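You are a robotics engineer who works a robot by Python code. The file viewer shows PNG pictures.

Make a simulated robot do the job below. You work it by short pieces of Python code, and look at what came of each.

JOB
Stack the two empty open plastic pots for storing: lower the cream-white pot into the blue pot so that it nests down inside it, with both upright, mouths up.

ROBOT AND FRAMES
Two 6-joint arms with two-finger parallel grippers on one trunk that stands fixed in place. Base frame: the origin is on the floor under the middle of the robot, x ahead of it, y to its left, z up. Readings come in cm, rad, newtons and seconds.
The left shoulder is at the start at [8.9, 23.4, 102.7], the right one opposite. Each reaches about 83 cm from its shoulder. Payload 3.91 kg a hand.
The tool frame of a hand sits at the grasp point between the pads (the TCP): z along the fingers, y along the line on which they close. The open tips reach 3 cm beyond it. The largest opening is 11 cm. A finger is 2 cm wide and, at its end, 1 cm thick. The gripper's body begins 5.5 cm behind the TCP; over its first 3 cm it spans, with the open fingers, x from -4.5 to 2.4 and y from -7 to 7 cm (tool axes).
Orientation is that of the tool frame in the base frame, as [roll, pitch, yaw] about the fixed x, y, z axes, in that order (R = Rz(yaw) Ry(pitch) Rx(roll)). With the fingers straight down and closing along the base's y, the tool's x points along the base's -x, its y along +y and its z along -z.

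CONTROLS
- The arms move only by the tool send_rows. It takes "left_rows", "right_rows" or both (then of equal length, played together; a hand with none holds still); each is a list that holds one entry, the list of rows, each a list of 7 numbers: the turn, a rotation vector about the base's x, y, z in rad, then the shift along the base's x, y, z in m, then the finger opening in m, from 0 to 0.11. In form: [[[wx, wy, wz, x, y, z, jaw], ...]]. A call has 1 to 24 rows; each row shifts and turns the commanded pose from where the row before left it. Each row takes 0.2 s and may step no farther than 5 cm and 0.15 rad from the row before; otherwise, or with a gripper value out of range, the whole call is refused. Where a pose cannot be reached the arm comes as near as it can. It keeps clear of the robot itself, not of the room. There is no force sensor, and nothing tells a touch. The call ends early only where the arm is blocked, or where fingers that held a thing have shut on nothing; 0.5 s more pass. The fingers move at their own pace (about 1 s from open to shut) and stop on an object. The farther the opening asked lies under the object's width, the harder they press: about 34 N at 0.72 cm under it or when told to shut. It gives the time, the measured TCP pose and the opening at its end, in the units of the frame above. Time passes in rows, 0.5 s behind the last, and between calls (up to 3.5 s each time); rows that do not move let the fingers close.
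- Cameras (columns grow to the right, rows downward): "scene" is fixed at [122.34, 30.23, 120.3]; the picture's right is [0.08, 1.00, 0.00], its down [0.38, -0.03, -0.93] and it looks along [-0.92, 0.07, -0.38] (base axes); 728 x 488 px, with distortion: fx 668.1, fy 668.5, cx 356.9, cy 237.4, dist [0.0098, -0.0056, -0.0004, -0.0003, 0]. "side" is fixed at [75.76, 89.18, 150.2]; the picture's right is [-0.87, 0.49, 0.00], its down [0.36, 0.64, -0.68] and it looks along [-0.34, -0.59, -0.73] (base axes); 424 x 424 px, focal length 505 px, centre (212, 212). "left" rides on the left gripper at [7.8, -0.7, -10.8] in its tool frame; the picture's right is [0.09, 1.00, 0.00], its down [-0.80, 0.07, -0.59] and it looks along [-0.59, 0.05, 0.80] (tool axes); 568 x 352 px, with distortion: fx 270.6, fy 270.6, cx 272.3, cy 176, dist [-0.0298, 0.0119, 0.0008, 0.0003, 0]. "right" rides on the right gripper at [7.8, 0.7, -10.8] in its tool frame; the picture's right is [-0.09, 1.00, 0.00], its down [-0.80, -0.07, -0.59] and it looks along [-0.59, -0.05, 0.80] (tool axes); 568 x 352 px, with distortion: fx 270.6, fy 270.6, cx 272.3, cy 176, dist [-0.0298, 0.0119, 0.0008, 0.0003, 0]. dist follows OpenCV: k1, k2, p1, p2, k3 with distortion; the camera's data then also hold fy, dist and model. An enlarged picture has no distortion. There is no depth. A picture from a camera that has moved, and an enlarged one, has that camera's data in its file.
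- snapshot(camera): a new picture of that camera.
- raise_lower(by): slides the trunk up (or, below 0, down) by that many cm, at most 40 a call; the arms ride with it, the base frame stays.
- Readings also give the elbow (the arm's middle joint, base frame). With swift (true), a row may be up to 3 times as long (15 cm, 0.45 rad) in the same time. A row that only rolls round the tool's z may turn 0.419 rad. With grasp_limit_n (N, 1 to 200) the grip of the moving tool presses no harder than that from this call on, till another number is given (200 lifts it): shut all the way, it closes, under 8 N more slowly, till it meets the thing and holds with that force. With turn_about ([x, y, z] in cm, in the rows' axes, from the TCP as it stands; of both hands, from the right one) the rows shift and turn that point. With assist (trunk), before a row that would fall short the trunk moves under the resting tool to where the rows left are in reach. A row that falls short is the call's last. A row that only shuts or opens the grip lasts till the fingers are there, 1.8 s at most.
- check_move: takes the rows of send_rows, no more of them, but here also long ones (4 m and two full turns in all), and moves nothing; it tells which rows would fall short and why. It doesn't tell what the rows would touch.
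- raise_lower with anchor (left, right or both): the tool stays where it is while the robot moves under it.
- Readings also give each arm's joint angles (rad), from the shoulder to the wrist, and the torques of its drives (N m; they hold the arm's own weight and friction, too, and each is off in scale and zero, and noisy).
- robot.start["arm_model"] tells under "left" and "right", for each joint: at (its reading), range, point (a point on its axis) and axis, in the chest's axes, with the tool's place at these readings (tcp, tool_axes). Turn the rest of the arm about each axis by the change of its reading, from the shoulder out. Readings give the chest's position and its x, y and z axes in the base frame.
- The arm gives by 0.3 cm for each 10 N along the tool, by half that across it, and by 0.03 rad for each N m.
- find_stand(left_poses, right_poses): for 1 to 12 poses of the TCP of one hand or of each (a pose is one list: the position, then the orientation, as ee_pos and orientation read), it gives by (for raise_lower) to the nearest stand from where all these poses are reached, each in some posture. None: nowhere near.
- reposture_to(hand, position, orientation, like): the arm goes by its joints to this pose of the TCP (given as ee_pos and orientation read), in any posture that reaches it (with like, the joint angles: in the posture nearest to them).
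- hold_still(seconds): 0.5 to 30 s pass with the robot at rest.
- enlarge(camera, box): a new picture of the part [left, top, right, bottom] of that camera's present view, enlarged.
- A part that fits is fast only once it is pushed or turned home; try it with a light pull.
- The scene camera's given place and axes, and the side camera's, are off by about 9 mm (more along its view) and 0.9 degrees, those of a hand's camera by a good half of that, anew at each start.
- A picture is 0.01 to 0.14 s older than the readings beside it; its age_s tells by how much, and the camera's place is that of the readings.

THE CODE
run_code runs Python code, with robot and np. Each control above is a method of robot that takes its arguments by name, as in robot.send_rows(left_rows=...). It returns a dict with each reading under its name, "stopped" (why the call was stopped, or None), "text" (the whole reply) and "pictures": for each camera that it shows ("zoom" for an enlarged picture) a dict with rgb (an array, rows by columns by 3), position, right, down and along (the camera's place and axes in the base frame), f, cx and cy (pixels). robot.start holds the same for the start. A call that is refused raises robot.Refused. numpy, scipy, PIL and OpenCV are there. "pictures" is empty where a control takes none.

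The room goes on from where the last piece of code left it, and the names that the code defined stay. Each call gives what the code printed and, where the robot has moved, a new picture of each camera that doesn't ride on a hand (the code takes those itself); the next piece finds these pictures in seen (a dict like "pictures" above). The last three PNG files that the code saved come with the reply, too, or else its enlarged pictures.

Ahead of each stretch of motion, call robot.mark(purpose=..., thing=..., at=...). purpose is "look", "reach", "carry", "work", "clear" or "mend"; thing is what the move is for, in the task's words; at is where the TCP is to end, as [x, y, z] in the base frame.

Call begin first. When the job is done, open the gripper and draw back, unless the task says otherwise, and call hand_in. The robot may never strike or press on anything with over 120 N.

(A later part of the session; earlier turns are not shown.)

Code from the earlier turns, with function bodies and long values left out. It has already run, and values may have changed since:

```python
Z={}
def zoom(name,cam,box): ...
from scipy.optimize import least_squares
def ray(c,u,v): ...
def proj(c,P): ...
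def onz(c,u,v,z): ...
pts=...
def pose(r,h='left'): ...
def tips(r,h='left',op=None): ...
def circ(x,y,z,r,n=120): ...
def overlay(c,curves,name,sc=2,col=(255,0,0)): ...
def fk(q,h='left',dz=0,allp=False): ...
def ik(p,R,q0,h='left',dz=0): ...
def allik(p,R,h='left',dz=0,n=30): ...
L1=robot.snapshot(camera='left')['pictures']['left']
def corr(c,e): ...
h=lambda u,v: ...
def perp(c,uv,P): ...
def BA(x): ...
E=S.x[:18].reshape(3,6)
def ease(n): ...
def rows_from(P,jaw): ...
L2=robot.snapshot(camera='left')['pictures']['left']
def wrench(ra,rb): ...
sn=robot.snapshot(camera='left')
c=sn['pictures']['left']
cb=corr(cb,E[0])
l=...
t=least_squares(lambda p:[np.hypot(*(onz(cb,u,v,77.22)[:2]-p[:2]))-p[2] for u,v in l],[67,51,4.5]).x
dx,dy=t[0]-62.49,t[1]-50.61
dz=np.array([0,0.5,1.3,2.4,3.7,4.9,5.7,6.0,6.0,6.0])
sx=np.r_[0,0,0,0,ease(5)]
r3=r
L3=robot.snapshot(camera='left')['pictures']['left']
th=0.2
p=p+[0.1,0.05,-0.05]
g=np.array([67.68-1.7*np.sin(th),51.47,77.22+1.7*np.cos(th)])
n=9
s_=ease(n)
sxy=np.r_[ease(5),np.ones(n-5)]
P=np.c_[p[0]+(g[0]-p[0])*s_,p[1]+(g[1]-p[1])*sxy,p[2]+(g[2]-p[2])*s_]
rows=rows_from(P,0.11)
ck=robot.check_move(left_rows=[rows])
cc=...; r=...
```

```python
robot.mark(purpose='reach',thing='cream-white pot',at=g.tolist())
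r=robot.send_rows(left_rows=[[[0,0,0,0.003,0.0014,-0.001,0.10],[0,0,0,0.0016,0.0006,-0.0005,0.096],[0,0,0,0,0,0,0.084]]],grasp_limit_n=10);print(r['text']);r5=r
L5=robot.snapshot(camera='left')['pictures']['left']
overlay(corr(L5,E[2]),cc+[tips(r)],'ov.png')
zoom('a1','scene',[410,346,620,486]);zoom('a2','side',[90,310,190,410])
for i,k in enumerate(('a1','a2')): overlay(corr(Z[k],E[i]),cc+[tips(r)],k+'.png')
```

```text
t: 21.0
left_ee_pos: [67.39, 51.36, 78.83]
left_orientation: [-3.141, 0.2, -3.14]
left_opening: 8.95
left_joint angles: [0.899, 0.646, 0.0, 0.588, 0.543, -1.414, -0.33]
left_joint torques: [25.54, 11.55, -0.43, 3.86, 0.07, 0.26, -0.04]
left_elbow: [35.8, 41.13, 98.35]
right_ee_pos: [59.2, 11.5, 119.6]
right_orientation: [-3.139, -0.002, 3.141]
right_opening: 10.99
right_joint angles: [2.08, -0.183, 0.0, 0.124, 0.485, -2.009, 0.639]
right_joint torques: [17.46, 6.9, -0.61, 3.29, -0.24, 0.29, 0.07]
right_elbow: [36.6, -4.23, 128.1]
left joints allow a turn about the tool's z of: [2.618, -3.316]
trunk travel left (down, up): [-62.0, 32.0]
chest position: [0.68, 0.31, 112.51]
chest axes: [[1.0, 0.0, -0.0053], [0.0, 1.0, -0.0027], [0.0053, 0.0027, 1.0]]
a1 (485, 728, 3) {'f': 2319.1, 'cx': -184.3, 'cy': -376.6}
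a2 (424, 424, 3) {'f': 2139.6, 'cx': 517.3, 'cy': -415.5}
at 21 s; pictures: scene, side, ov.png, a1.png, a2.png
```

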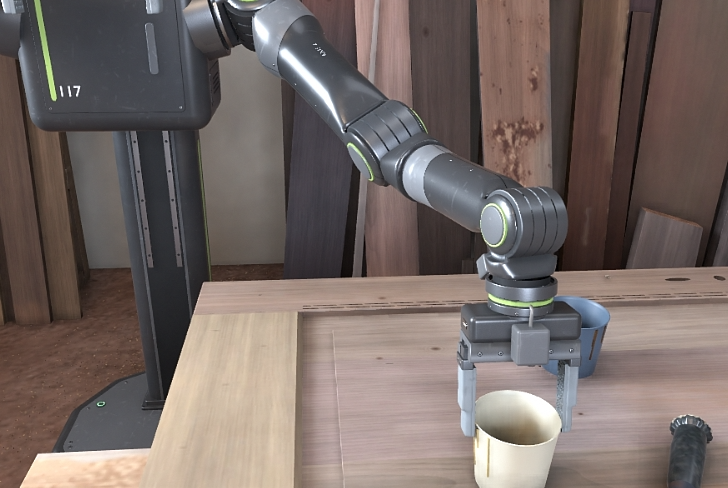

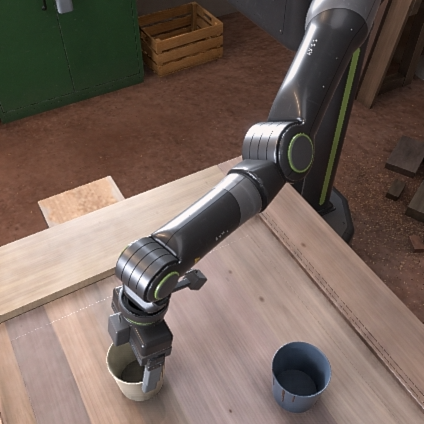

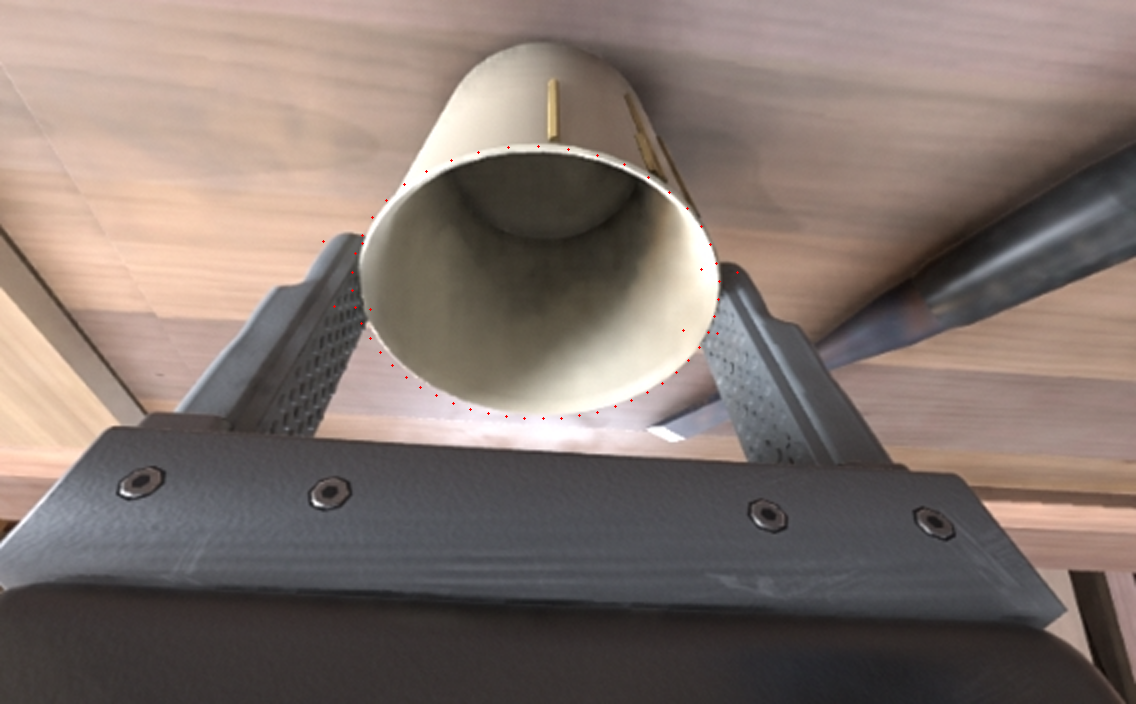

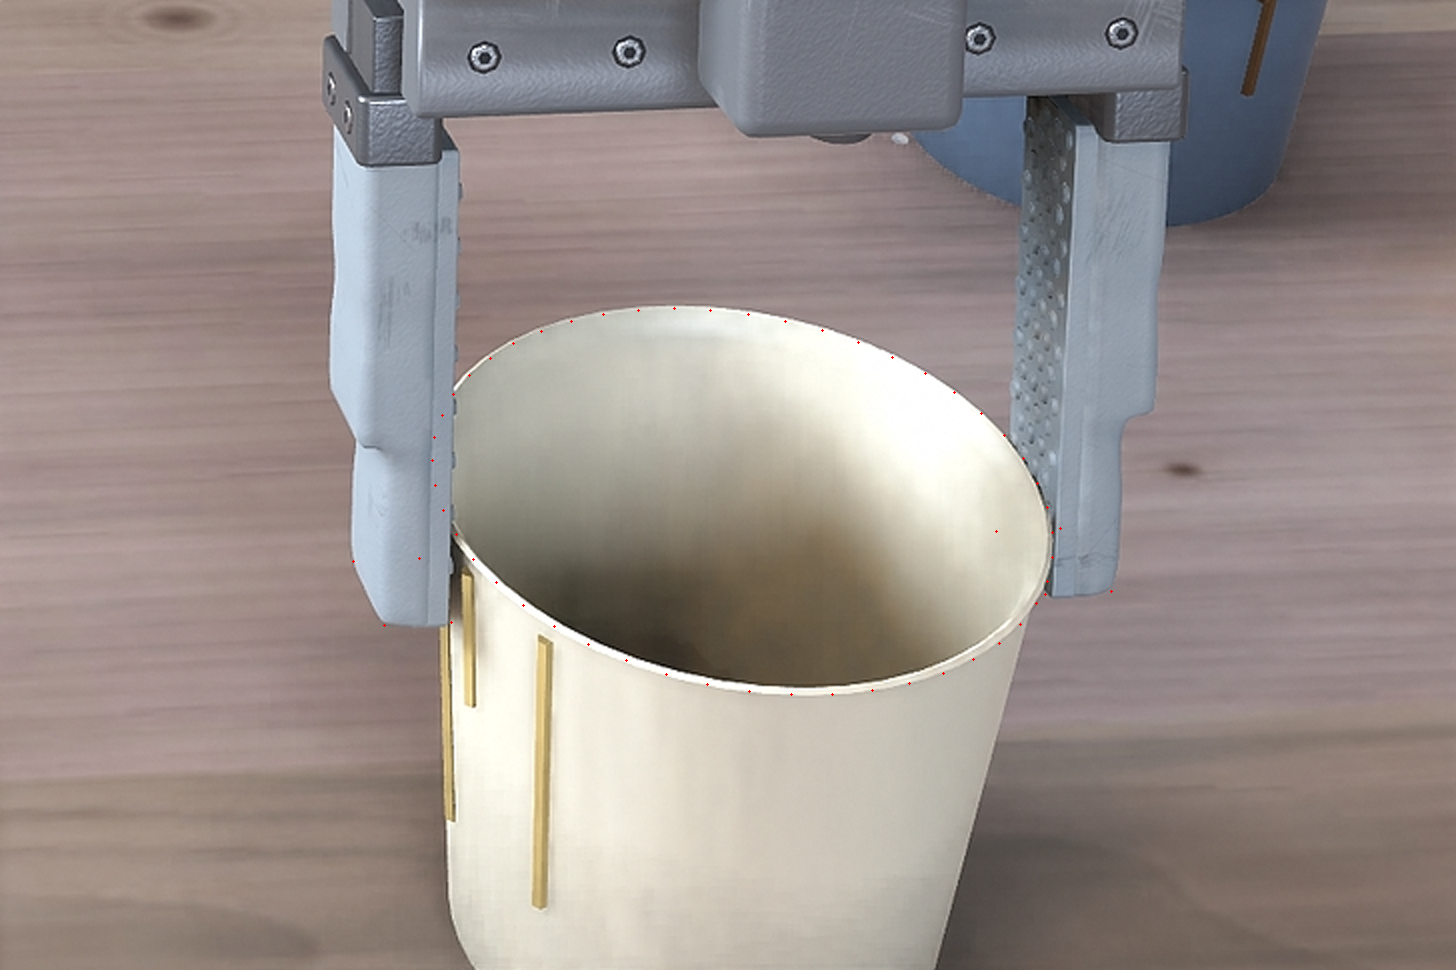

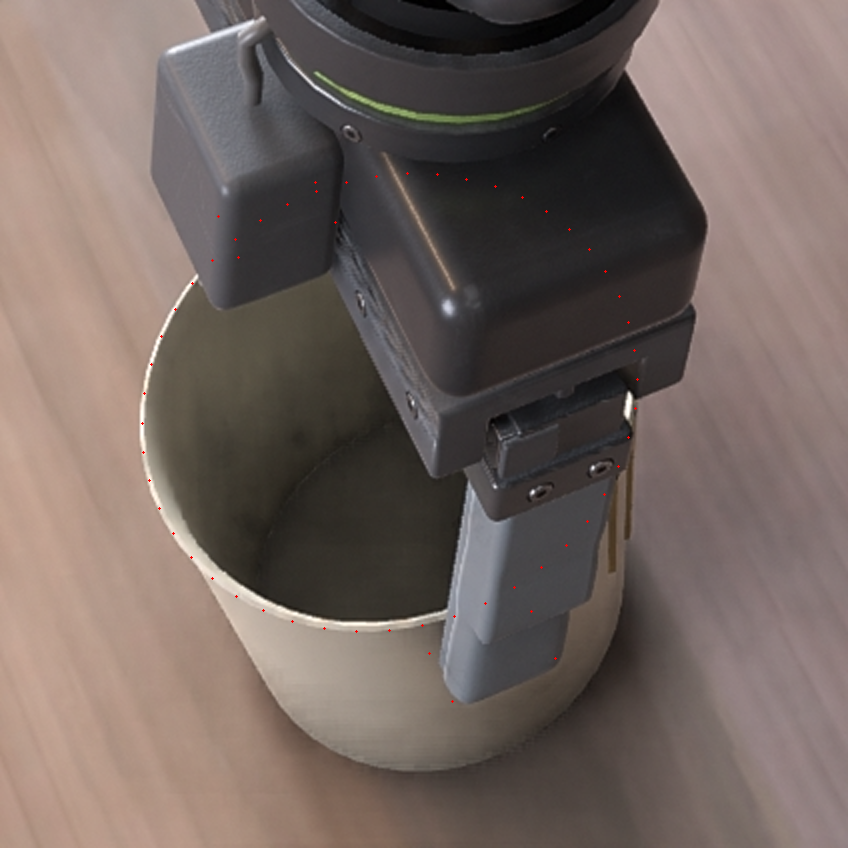

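```python
p,_=pose(r5);g=np.array([46.10,65.68,89.0])
n=18;tt=np.linspace(0,1,n+1)
sm=lambda x:(lambda c:3*c**2-2*c**3)(np.clip(x,0,1))
sxy=sm((tt-0.12)/0.83);zz=p[2]+12*sm(tt/0.5)+(g[2]-p[2]-12)*sm((tt-0.65)/0.35)
P=np.c_[p[0]+(g[0]-p[0])*sxy,p[1]+(g[1]-p[1])*sxy,zz]
rows=rows_from(P,0.084)
ck=robot.check_move(left_rows=[rows]);print(ck['text'])
if 'every row is in reach' in ck['text']:
    robot.mark(purpose='carry',thing='cream-white pot',at=[46.1,65.68,80.5])
    r=robot.send_rows(left_rows=[rows]);print(r['text']);r6=r
    d=pose(r6)[0]-p
    L6=robot.snapshot(camera='left')['pictures']['left']
    cc=[circ(67.66,51.42,77.22,4.52,50)+d,circ(67.66,51.42,69.0,3.7,50)+d,circ(46.38,65.73,77.2,4.54,50)]
    overlay(corr(L6,E[2]),cc+[tips(r)],'ov.png')
    zoom('a1','scene',[470,200,695,350]);zoom('a2','side',[255,290,365,400])
    for i,k in enumerate(('a1','a2')): overlay(corr(Z[k],E[i]),cc+[tips(r)],k+'.png')
```

```text
every row is in reach
t: 25.7
left_ee_pos: [46.01, 65.81, 88.79]
left_orientation: [-3.139, 0.2, -3.138]
left_opening: 8.95
left_joint angles: [0.223, 1.312, 0.0, 1.285, 1.311, -1.51, -0.222]
left_joint torques: [12.27, 19.23, -0.49, 0.41, -0.14, 0.17, -0.11]
left_elbow: [14.05, 57.25, 104.45]
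right_ee_pos: [59.17, 11.48, 119.59]
right_orientation: [-3.139, -0.002, 3.141]
right_opening: 10.99
right_joint angles: [2.077, -0.182, 0.0, 0.124, 0.485, -2.007, 0.637]
right_joint torques: [17.43, 6.63, -0.58, 3.27, -0.24, 0.29, 0.07]
right_elbow: [36.42, -4.36, 127.68]
left joints allow a turn about the tool's z of: [2.618, -3.142]
trunk travel left (down, up): [-62.0, 32.0]
chest position: [0.44, 0.31, 112.56]
chest axes: [[1.0, 0.0, -0.0041], [0.0, 1.0, -0.0036], [0.0041, 0.0036, 1.0]]
a1 (485, 728, 3) {'f': 2164.2, 'cx': -365.9, 'cy': 120.9}
a2 (424, 424, 3) {'f': 1945.1, 'cx': -165.7, 'cy': -300.7}
at 26 s; pictures: scene, side, ov.png, a1.png, a2.png
```

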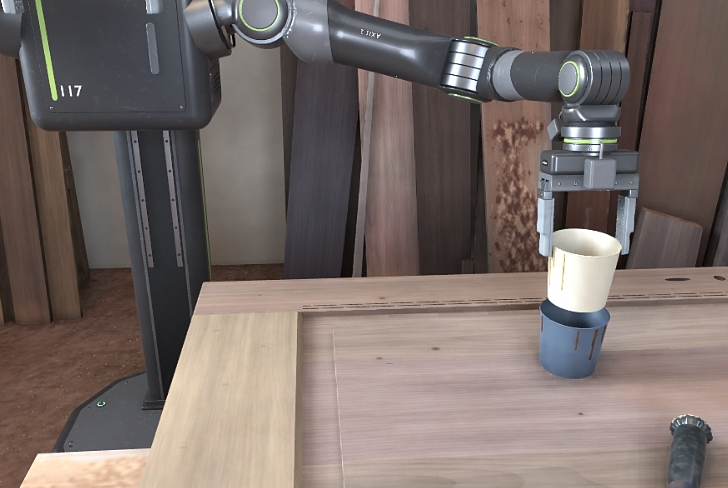

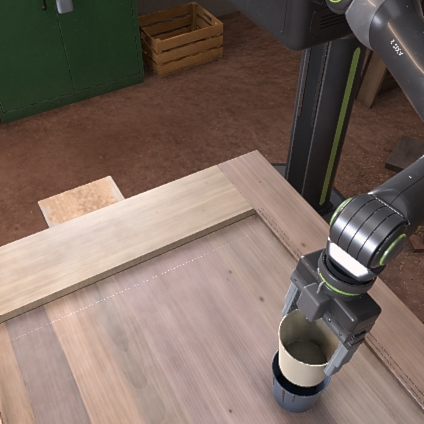

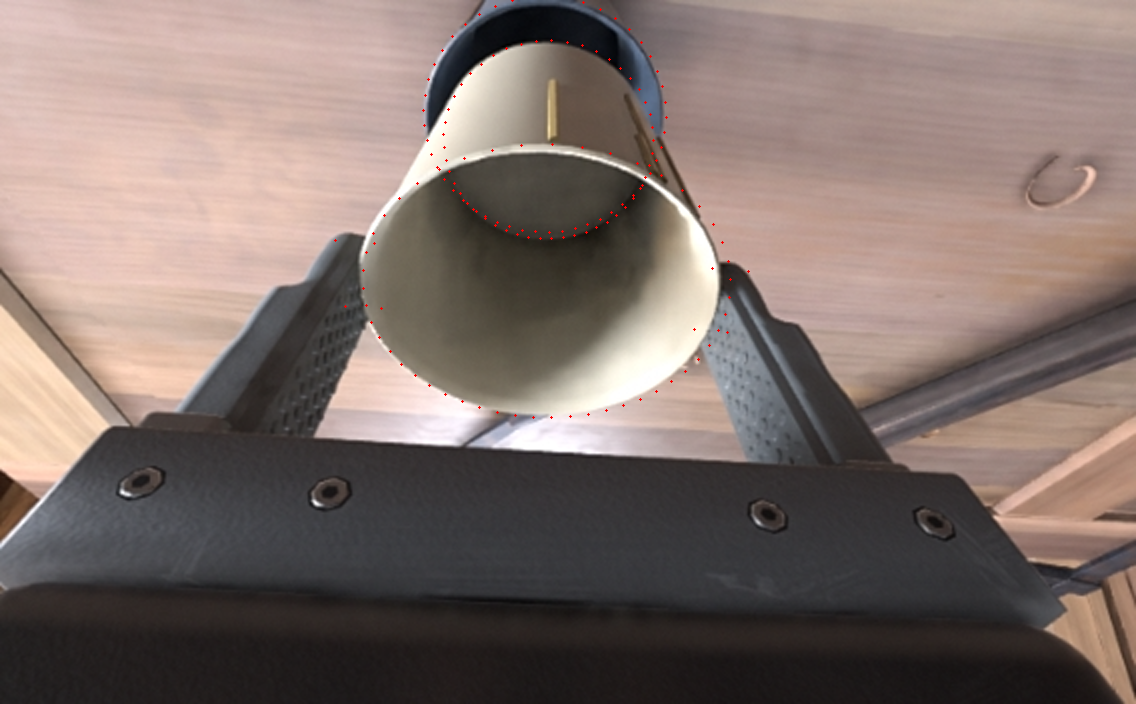

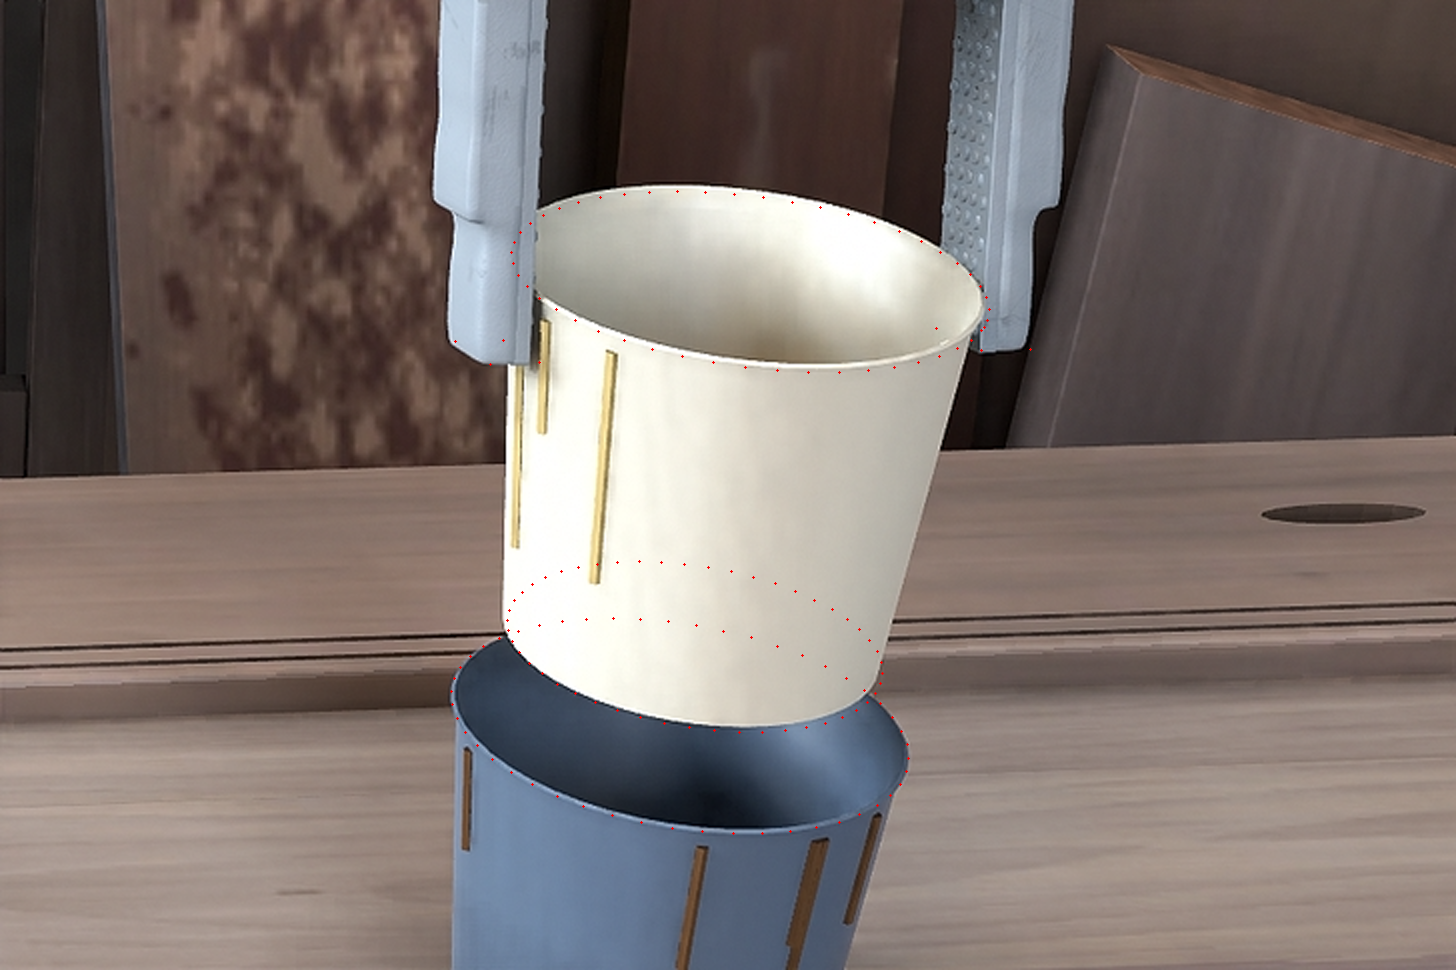

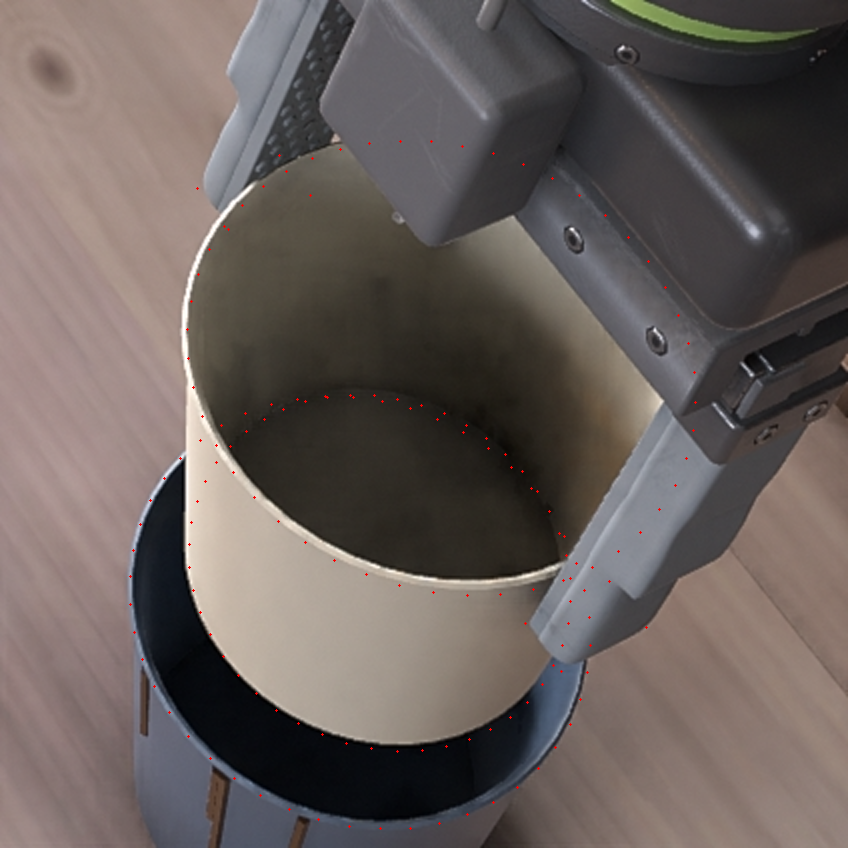

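```python
n=13;tt=np.linspace(0,1,n+1);sxy=sm(tt/0.25)
P=np.c_[0.11*sxy,-0.08*sxy,-8.0*sm(tt**0.85)]
robot.mark(purpose='carry',thing='cream-white pot',at=[46.12,65.73,80.8])
r=robot.send_rows(left_rows=[rows_from(P,0.084)]);print(r['text']);r7=r
d=pose(r7)[0]-pose(r5)[0]
L7=robot.snapshot(camera='left')['pictures']['left']
cc=[circ(67.66,51.42,77.22,4.52,50)+d,circ(46.38,65.73,77.2,4.54,50)]
overlay(corr(L7,E[2]),cc,'ov.png')
zoom('a1','scene',[492,272,657,382]);zoom('a2','side',[258,325,348,415])
for i,k in enumerate(('a1','a2')): overlay(corr(Z[k],E[i]),cc,k+'.png')
```

```text
t: 28.5
left_ee_pos: [46.15, 65.72, 81.47]
left_orientation: [3.137, 0.204, -3.14]
left_opening: 8.94
left_joint angles: [0.206, 1.171, 0.0, 1.208, 1.185, -1.421, -0.283]
left_joint torques: [5.52, 12.46, -0.5, 0.17, 0.06, -0.34, -0.18]
left_elbow: [14.65, 55.45, 99.64]
right_ee_pos: [59.07, 11.22, 119.36]
right_orientation: [-3.139, -0.002, 3.141]
right_opening: 10.99
right_joint angles: [2.075, -0.183, 0.0, 0.124, 0.483, -2.007, 0.637]
right_joint torques: [17.74, 6.76, -0.61, 3.38, -0.21, 0.28, 0.06]
right_elbow: [36.42, -4.36, 127.68]
left joints allow a turn about the tool's z of: [2.618, -3.316]
trunk travel left (down, up): [-62.0, 32.0]
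chest position: [0.35, 0.24, 112.47]
chest axes: [[1.0, 0.0, -0.0029], [0.0, 1.0, -0.0021], [0.0029, 0.0021, 1.0]]
a1 (485, 728, 3) {'f': 2950.6, 'cx': -596.2, 'cy': -153.0}
a2 (424, 424, 3) {'f': 2377.3, 'cx': -216.7, 'cy': -532.4}
at 29 s; pictures: scene, side, ov.png, a1.png, a2.png
```

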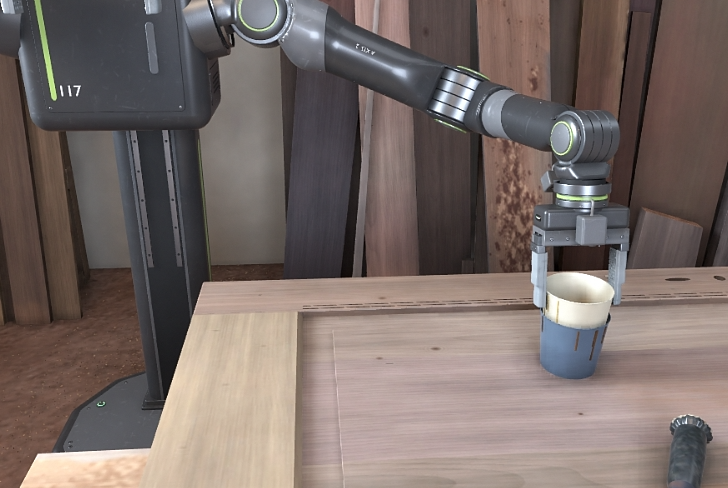

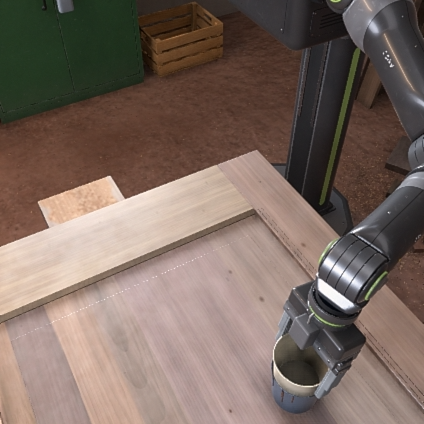

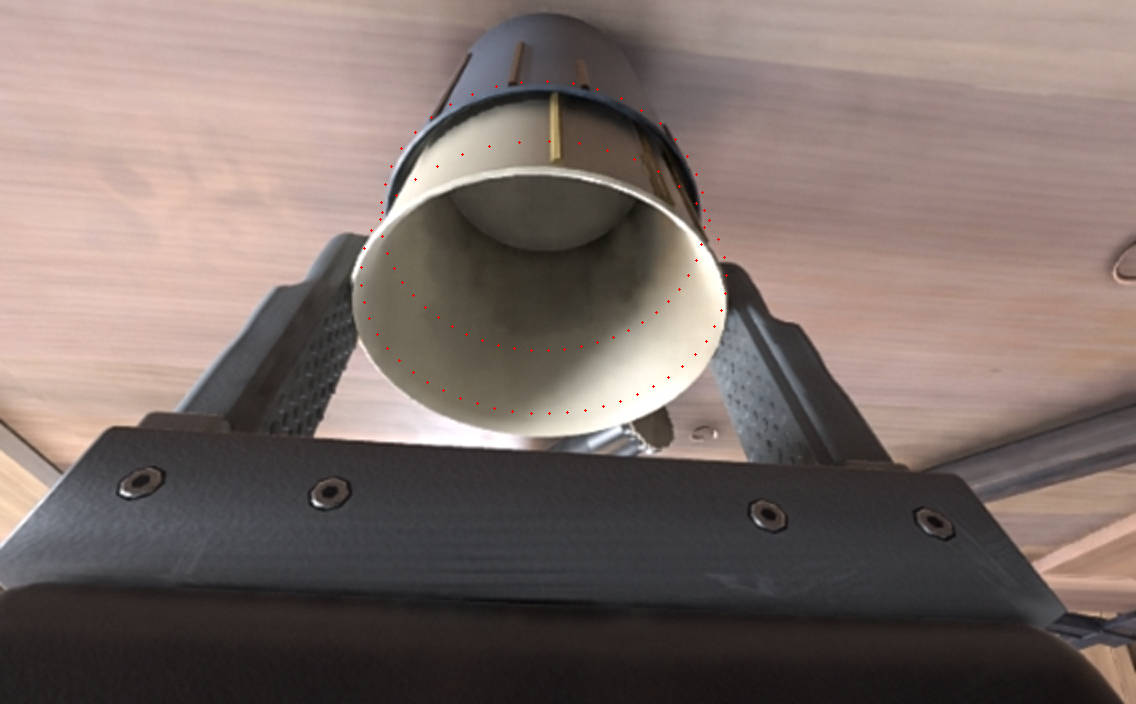

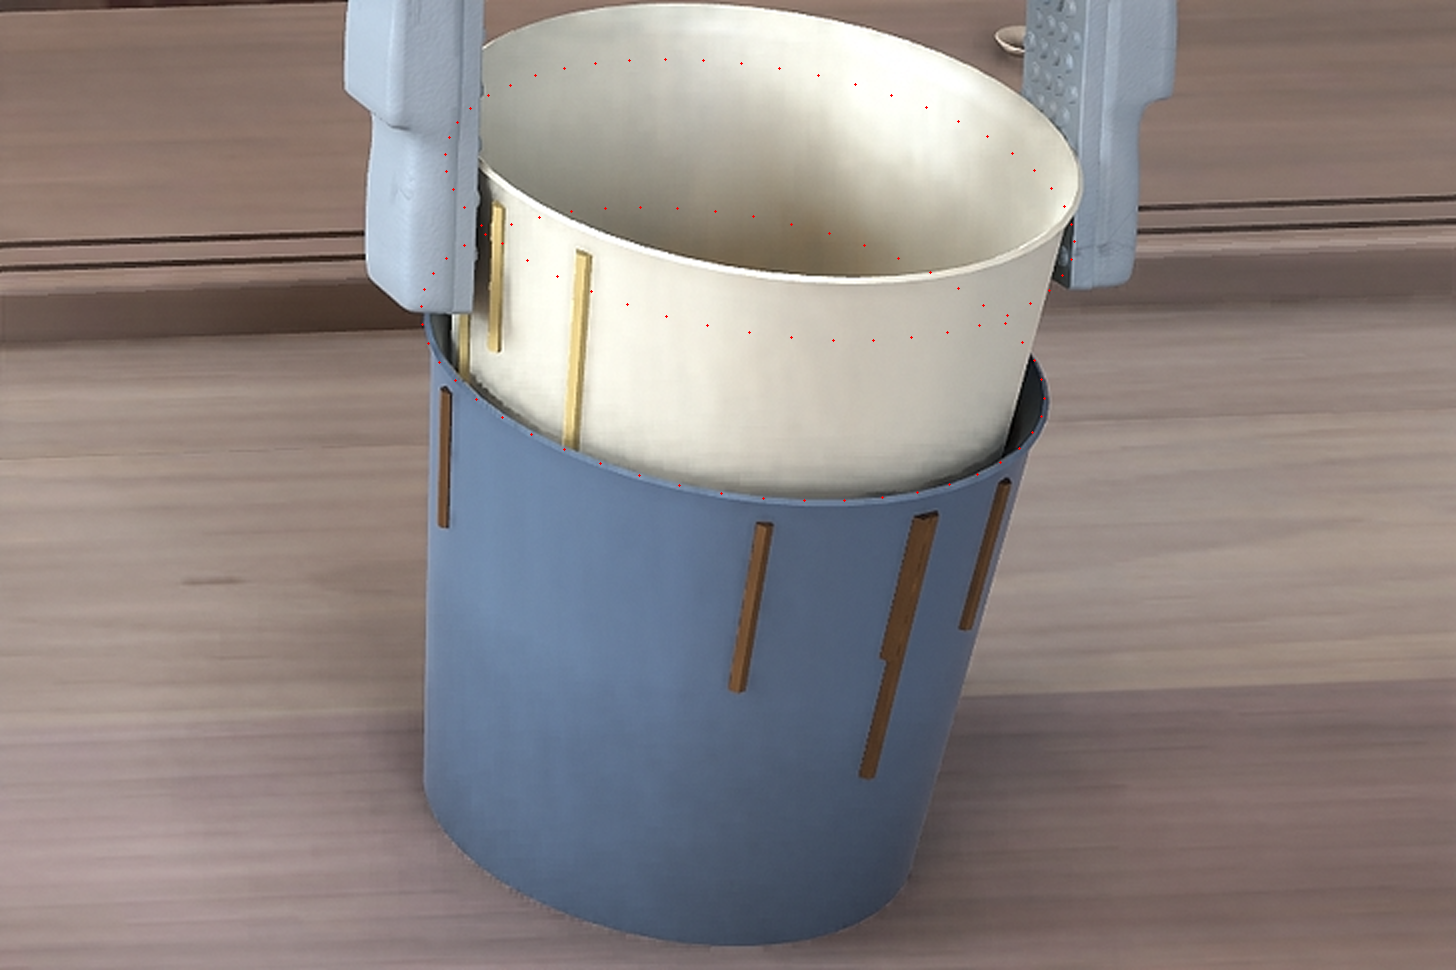

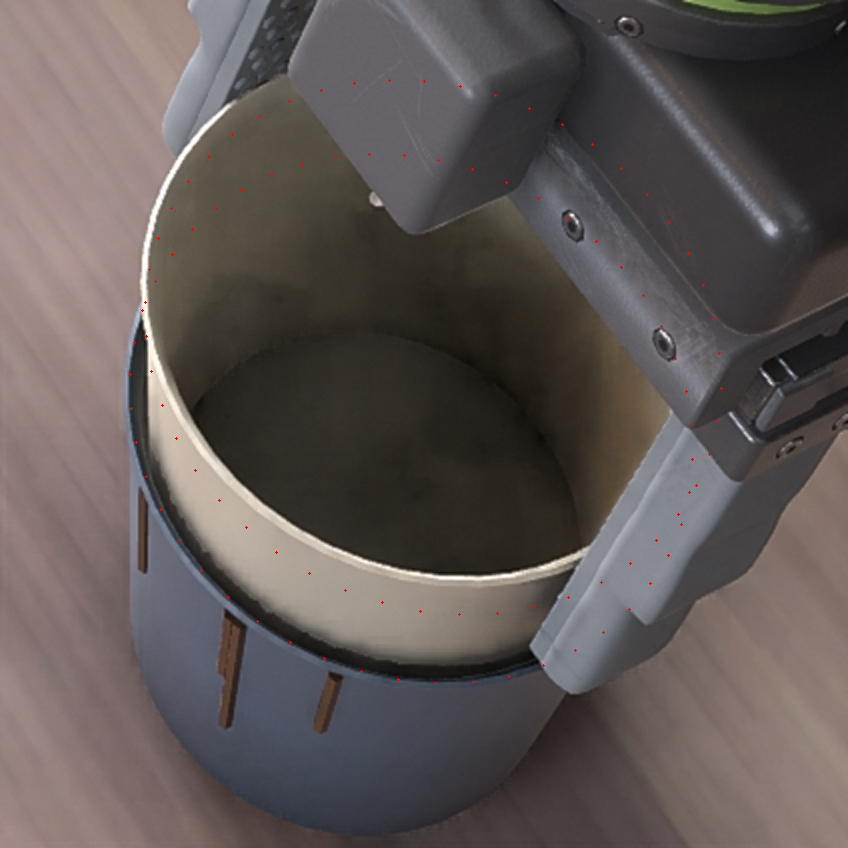

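```python
def fitc(c,l,z): return least_squares(lambda p:[np.hypot(*(onz(c,u,v,z)[:2]-p[:2]))-p[2] for u,v in l],np.r_[np.mean([onz(c,u,v,z)[:2] for u,v in l],0),4.5]).x
for k,n_,l in (('sd_b','b',[(510-424,222),(545-424,190),(595-424,178),(650-424,191),(700-424,232),(719-424,290)]),('sd_c','c',[(122,272),(140,228),(180,197),(232,186),(285,198),(325,232)])):
    c=corr(Z[k],E[1]);t=fitc(c,pts[n_]['rim'][k],77.2)
    b=least_squares(lambda p:[np.hypot(*(onz(c,u,v,p[0])[:2]-t[:2]))-p[1] for u,v in l],[69.3,3.5]);print(k,'floor z, inner r',b.x.round(2),np.std(b.fun).round(3))
# outer wall radius from silhouettes
for k,n_,l in (('sc_c','c',[(195,310),(199,375),(519,215),(499,300),(470,415)]),('sc_b','b',[(185,130),(183,250),(181,365),(531,180),(497,300),(465,418)])):
    c=corr(Z[k],E[0]);t=fitc(c,pts[n_]['rim'][k],77.2)
    for u,v in l:
        d=ray(c,u,v);w=t[:2]-c['position'][:2];s_=w@d[:2]/(d[:2]@d[:2]);q=c['position']+s_*d
        print(k,(u,v),'z',q[2].round(2),'r',np.hypot(*(q[:2]-t[:2])).round(2))
a=[h(*x) for x in[(500,40),(580,12),(680,2),(800,13),(930,49),(1040,112),(1083,185),(1050,242),(960,276),(850,283),(720,270),(600,234),(500,183)]]
b=[h(*x) for x in[(220,111),(170,172),(141,270),(160,380),(230,483),(330,555),(460,582),(550,568)]]
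ca,cb=corr(Z['a1'],E[0]),corr(Z['a2'],E[1])
def rim3(views):
    def f(p):
        nrm=np.array([p[3],p[4],1]);r=[]
        for c,l in views:
            for uv in l:
                d=ray(c,*uv);q=c['position']+d*((p[:3]-c['position'])@nrm)/(d@nrm);r.append(np.linalg.norm(q-p[:3])-p[5])
        return r
    s=least_squares(f,[46.4,65.7,80.9,0,0,4.52]);return s.x.round(3),np.std(s.fun).round(3)
print('cream rim',rim3([(ca,a),(cb,b)]))
print('blue rim before',rim3([(corr(Z['sc_b'],E[0]),pts['b']['rim']['sc_b']),(corr(Z['sd_b'],E[1]),pts['b']['rim']['sd_b'])]))
```

```text
sd_b floor z, inner r [69.54  3.45] 0.04
sd_c floor z, inner r [69.37  3.55] 0.045
sc_c (195, 310) z 70.88 r 3.89
sc_c (199, 375) z 68.67 r 3.64
sc_c (519, 215) z 75.62 r 4.32
sc_c (499, 300) z 72.8 r 4.09
sc_c (470, 415) z 68.83 r 3.71
sc_b (185, 130) z 75.88 r 4.31
sc_b (183, 250) z 72.25 r 3.98
sc_b (181, 365) z 68.67 r 3.65
sc_b (531, 180) z 76.14 r 4.33
sc_b (497, 300) z 72.45 r 4.0
sc_b (465, 418) z 68.71 r 3.71
cream rim (array([ 4.6603e+01,  6.5694e+01,  8.0898e+01,  1.0000e-02, -6.0000e-03,
        4.4780e+00]), np.float64(0.032))
blue rim before (array([4.6390e+01, 6.5736e+01, 7.7179e+01, 7.0000e-03, 4.0000e-03,
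       4.5290e+00]), np.float64(0.03))
at 29 s; pictures: none, as the robot has not moved
```

```python
robot.mark(purpose='clear',thing='cream-white pot',at=[44,64,94])
r=robot.send_rows(left_rows=[[[0,0,0,0,0,0.003,0.11],[0,0,0,0,0,0.003,0.11]]]);print(r['text']);r8=r
L8=robot.snapshot(camera='left')['pictures']['left']
cc=[circ(46.6,65.69,80.9,4.5,50),circ(46.38,65.73,77.2,4.54,50)]
overlay(corr(L8,E[2]),cc,'ov.png')
zoom('a1','scene',[485,262,665,382]);zoom('a2','side',[258,325,348,415])
for i,k in enumerate(('a1','a2')): overlay(corr(Z[k],E[i]),cc,k+'.png')
```

```text
t: 29.5
left_ee_pos: [46.07, 65.75, 81.52]
left_orientation: [-3.14, 0.195, -3.139]
left_opening: 10.96
left_joint angles: [0.202, 1.175, 0.0, 1.211, 1.192, -1.428, -0.281]
left_joint torques: [11.68, 18.49, -0.65, 1.0, -0.08, 0.14, -0.13]
left_elbow: [14.43, 55.69, 100.05]
right_ee_pos: [59.09, 11.34, 119.49]
right_orientation: [-3.139, -0.002, 3.141]
right_opening: 10.99
right_joint angles: [2.077, -0.182, 0.0, 0.124, 0.485, -2.009, 0.637]
right_joint torques: [17.05, 6.91, -0.58, 3.23, -0.25, 0.37, 0.09]
right_elbow: [36.23, -4.29, 128.21]
left joints allow a turn about the tool's z of: [2.618, -3.316]
trunk travel left (down, up): [-62.0, 32.0]
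chest position: [0.5, 0.41, 112.58]
chest axes: [[1.0, -0.0001, -0.0039], [0.0001, 1.0, -0.0033], [0.0039, 0.0033, 1.0]]
a1 (485, 728, 3) {'f': 2704.9, 'cx': -518.0, 'cy': -99.8}
a2 (424, 424, 3) {'f': 2377.3, 'cx': -216.7, 'cy': -532.4}
at 30 s; pictures: scene, side, ov.png, a1.png, a2.png
```

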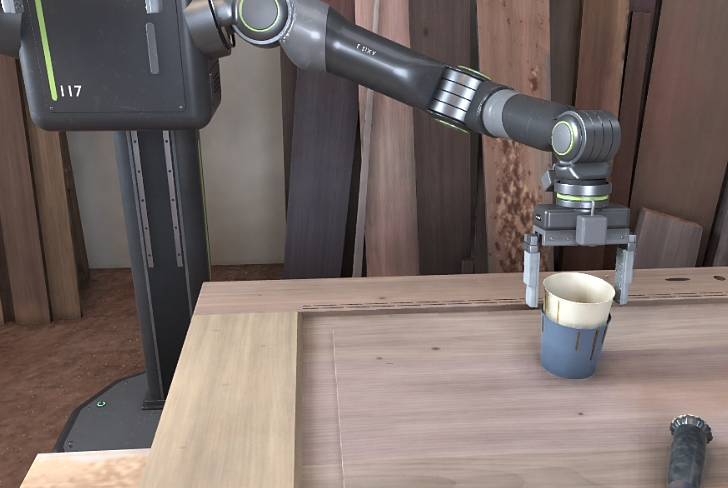

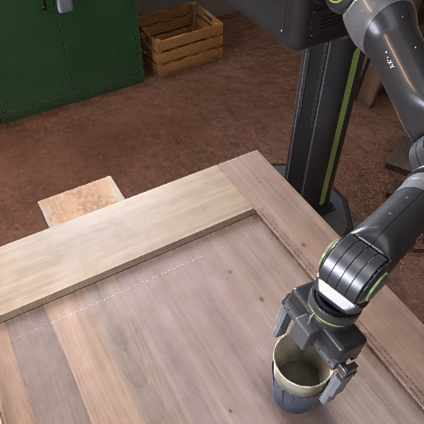

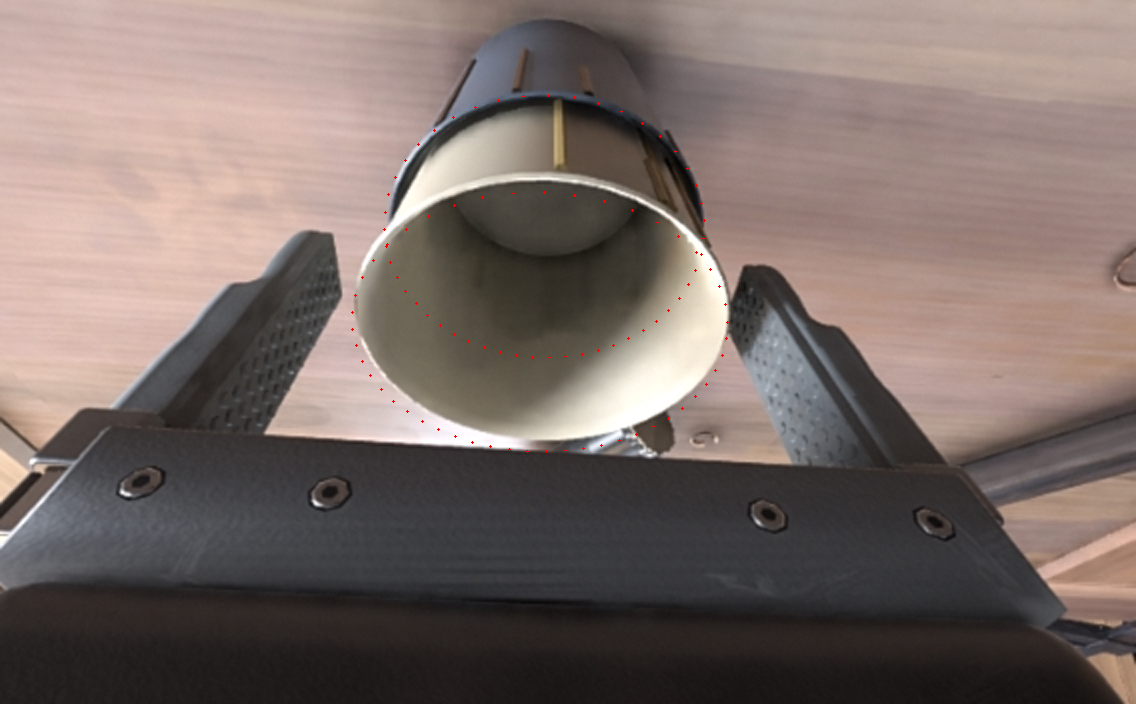

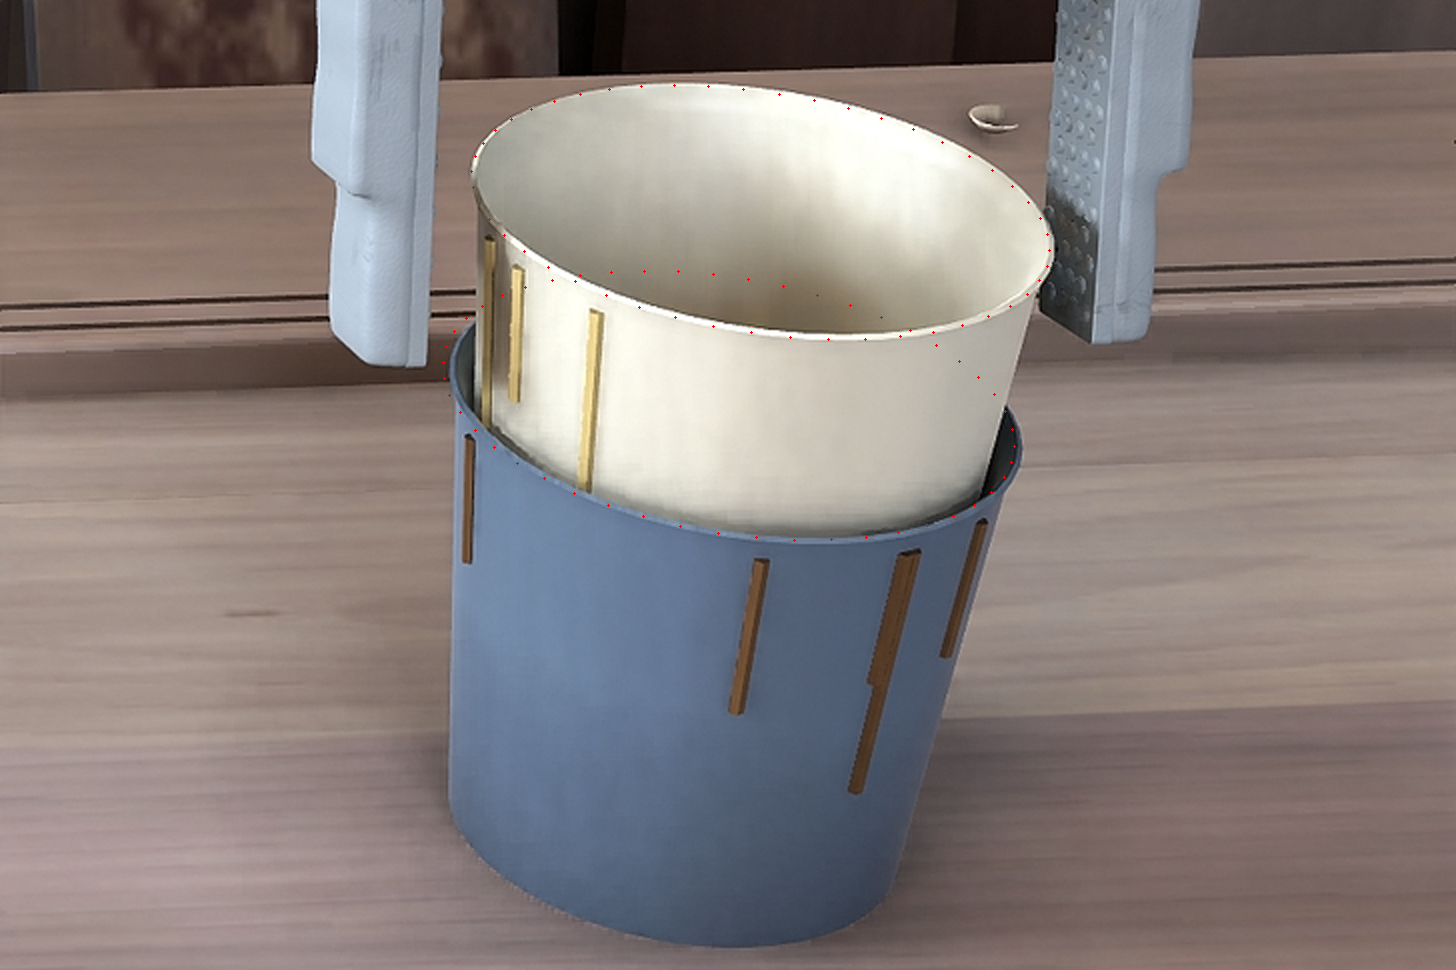

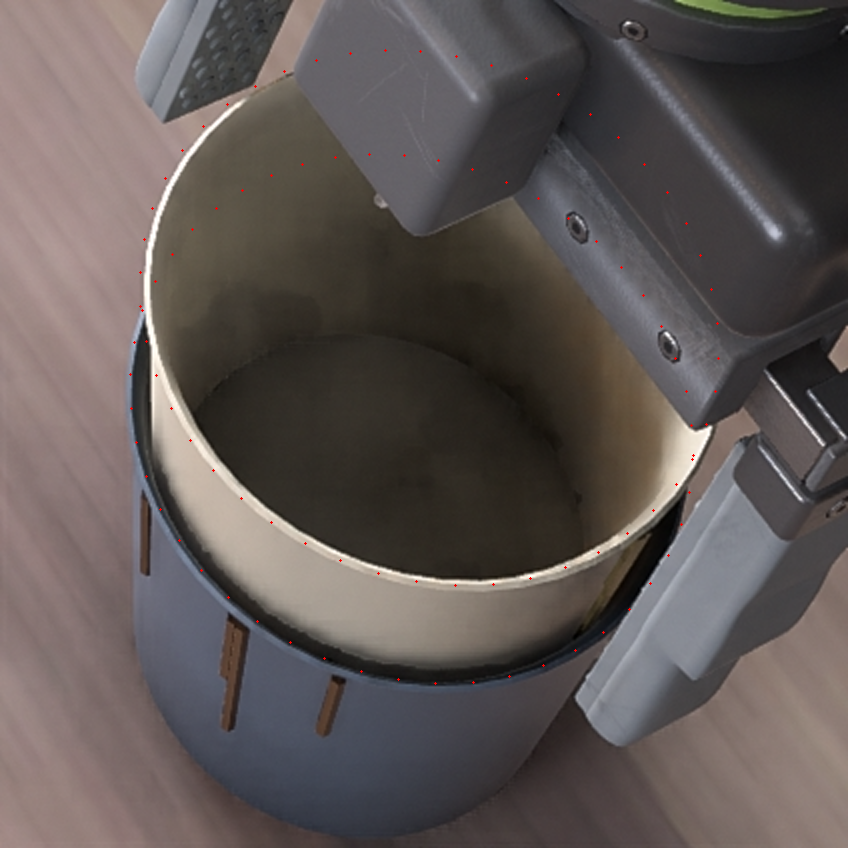

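```python
n=8;tt=np.linspace(0,1,n+1);sxy=sm((tt-0.4)/0.6)
P=np.c_[-3*sxy,-3*sxy,14*sm(tt)]
rows=rows_from(P,0.11)
ck=robot.check_move(left_rows=[rows]);print(ck['text'])
if 'every row is in reach' in ck['text']:
    robot.mark(purpose='clear',thing='cream-white pot',at=(pose(r8)[0]+P[-1]).tolist())
    r=robot.send_rows(left_rows=[rows]);print(r['text'])
    zoom('a1','scene',[485,262,665,382]);zoom('a2','side',[258,325,348,415])
```

```text
every row is in reach
t: 32.2
left_ee_pos: [42.98, 62.64, 95.46]
left_orientation: [-3.14, 0.195, -3.139]
left_opening: 10.96
left_joint angles: [0.019, 1.604, 0.0, 1.503, 1.614, -1.393, -0.063]
left_joint torques: [8.86, 19.2, -0.23, -0.96, 0.0, 0.3, -0.14]
left_elbow: [10.25, 58.59, 113.75]
right_ee_pos: [59.1, 11.35, 119.45]
right_orientation: [-3.139, -0.002, 3.141]
right_opening: 10.99
right_joint angles: [2.077, -0.182, 0.0, 0.124, 0.485, -2.007, 0.637]
right_joint torques: [17.52, 6.79, -0.66, 3.37, -0.24, 0.3, 0.08]
right_elbow: [36.24, -4.34, 127.76]
left joints allow a turn about the tool's z of: [2.793, -2.967]
trunk travel left (down, up): [-62.0, 32.0]
chest position: [0.49, 0.43, 112.59]
chest axes: [[1.0, 0.0, -0.0038], [0.0, 1.0, -0.0034], [0.0038, 0.0034, 1.0]]
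a1 (485, 728, 3) {'f': 2704.9, 'cx': -518.0, 'cy': -99.8}
a2 (424, 424, 3) {'f': 2377.3, 'cx': -216.7, 'cy': -532.4}
at 32 s; pictures: scene, side, a1.png, a2.png
```

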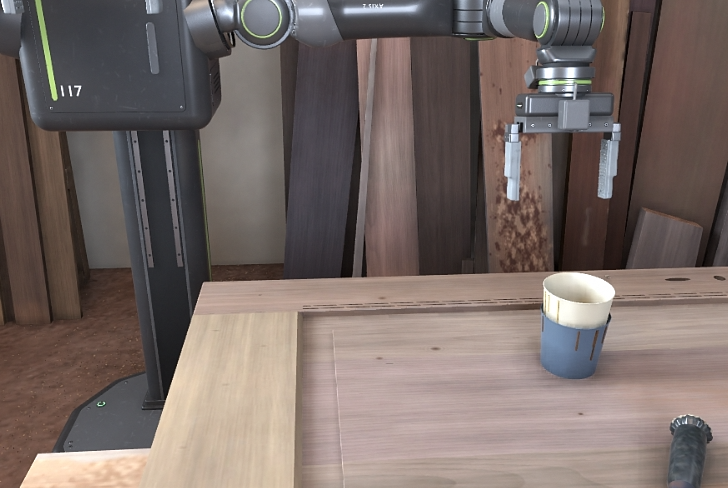

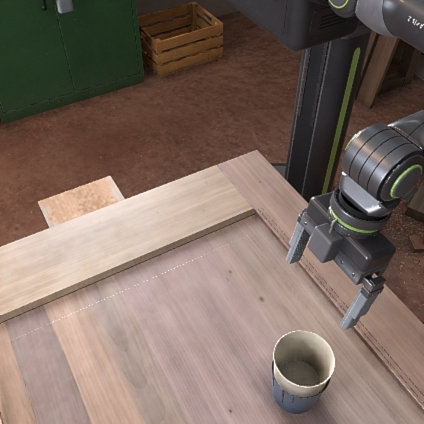

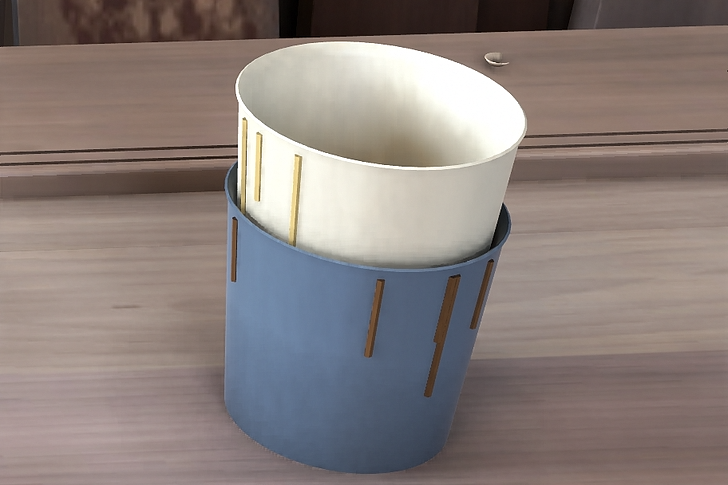

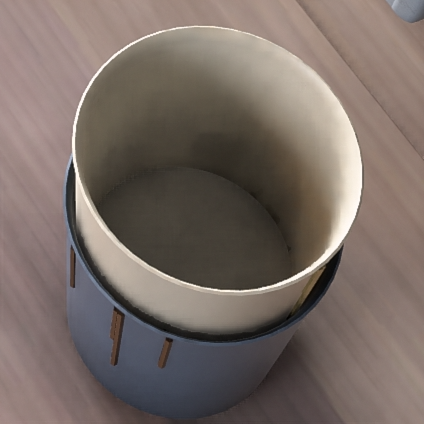

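Request:
hand_in()

```text
Handed in.
```

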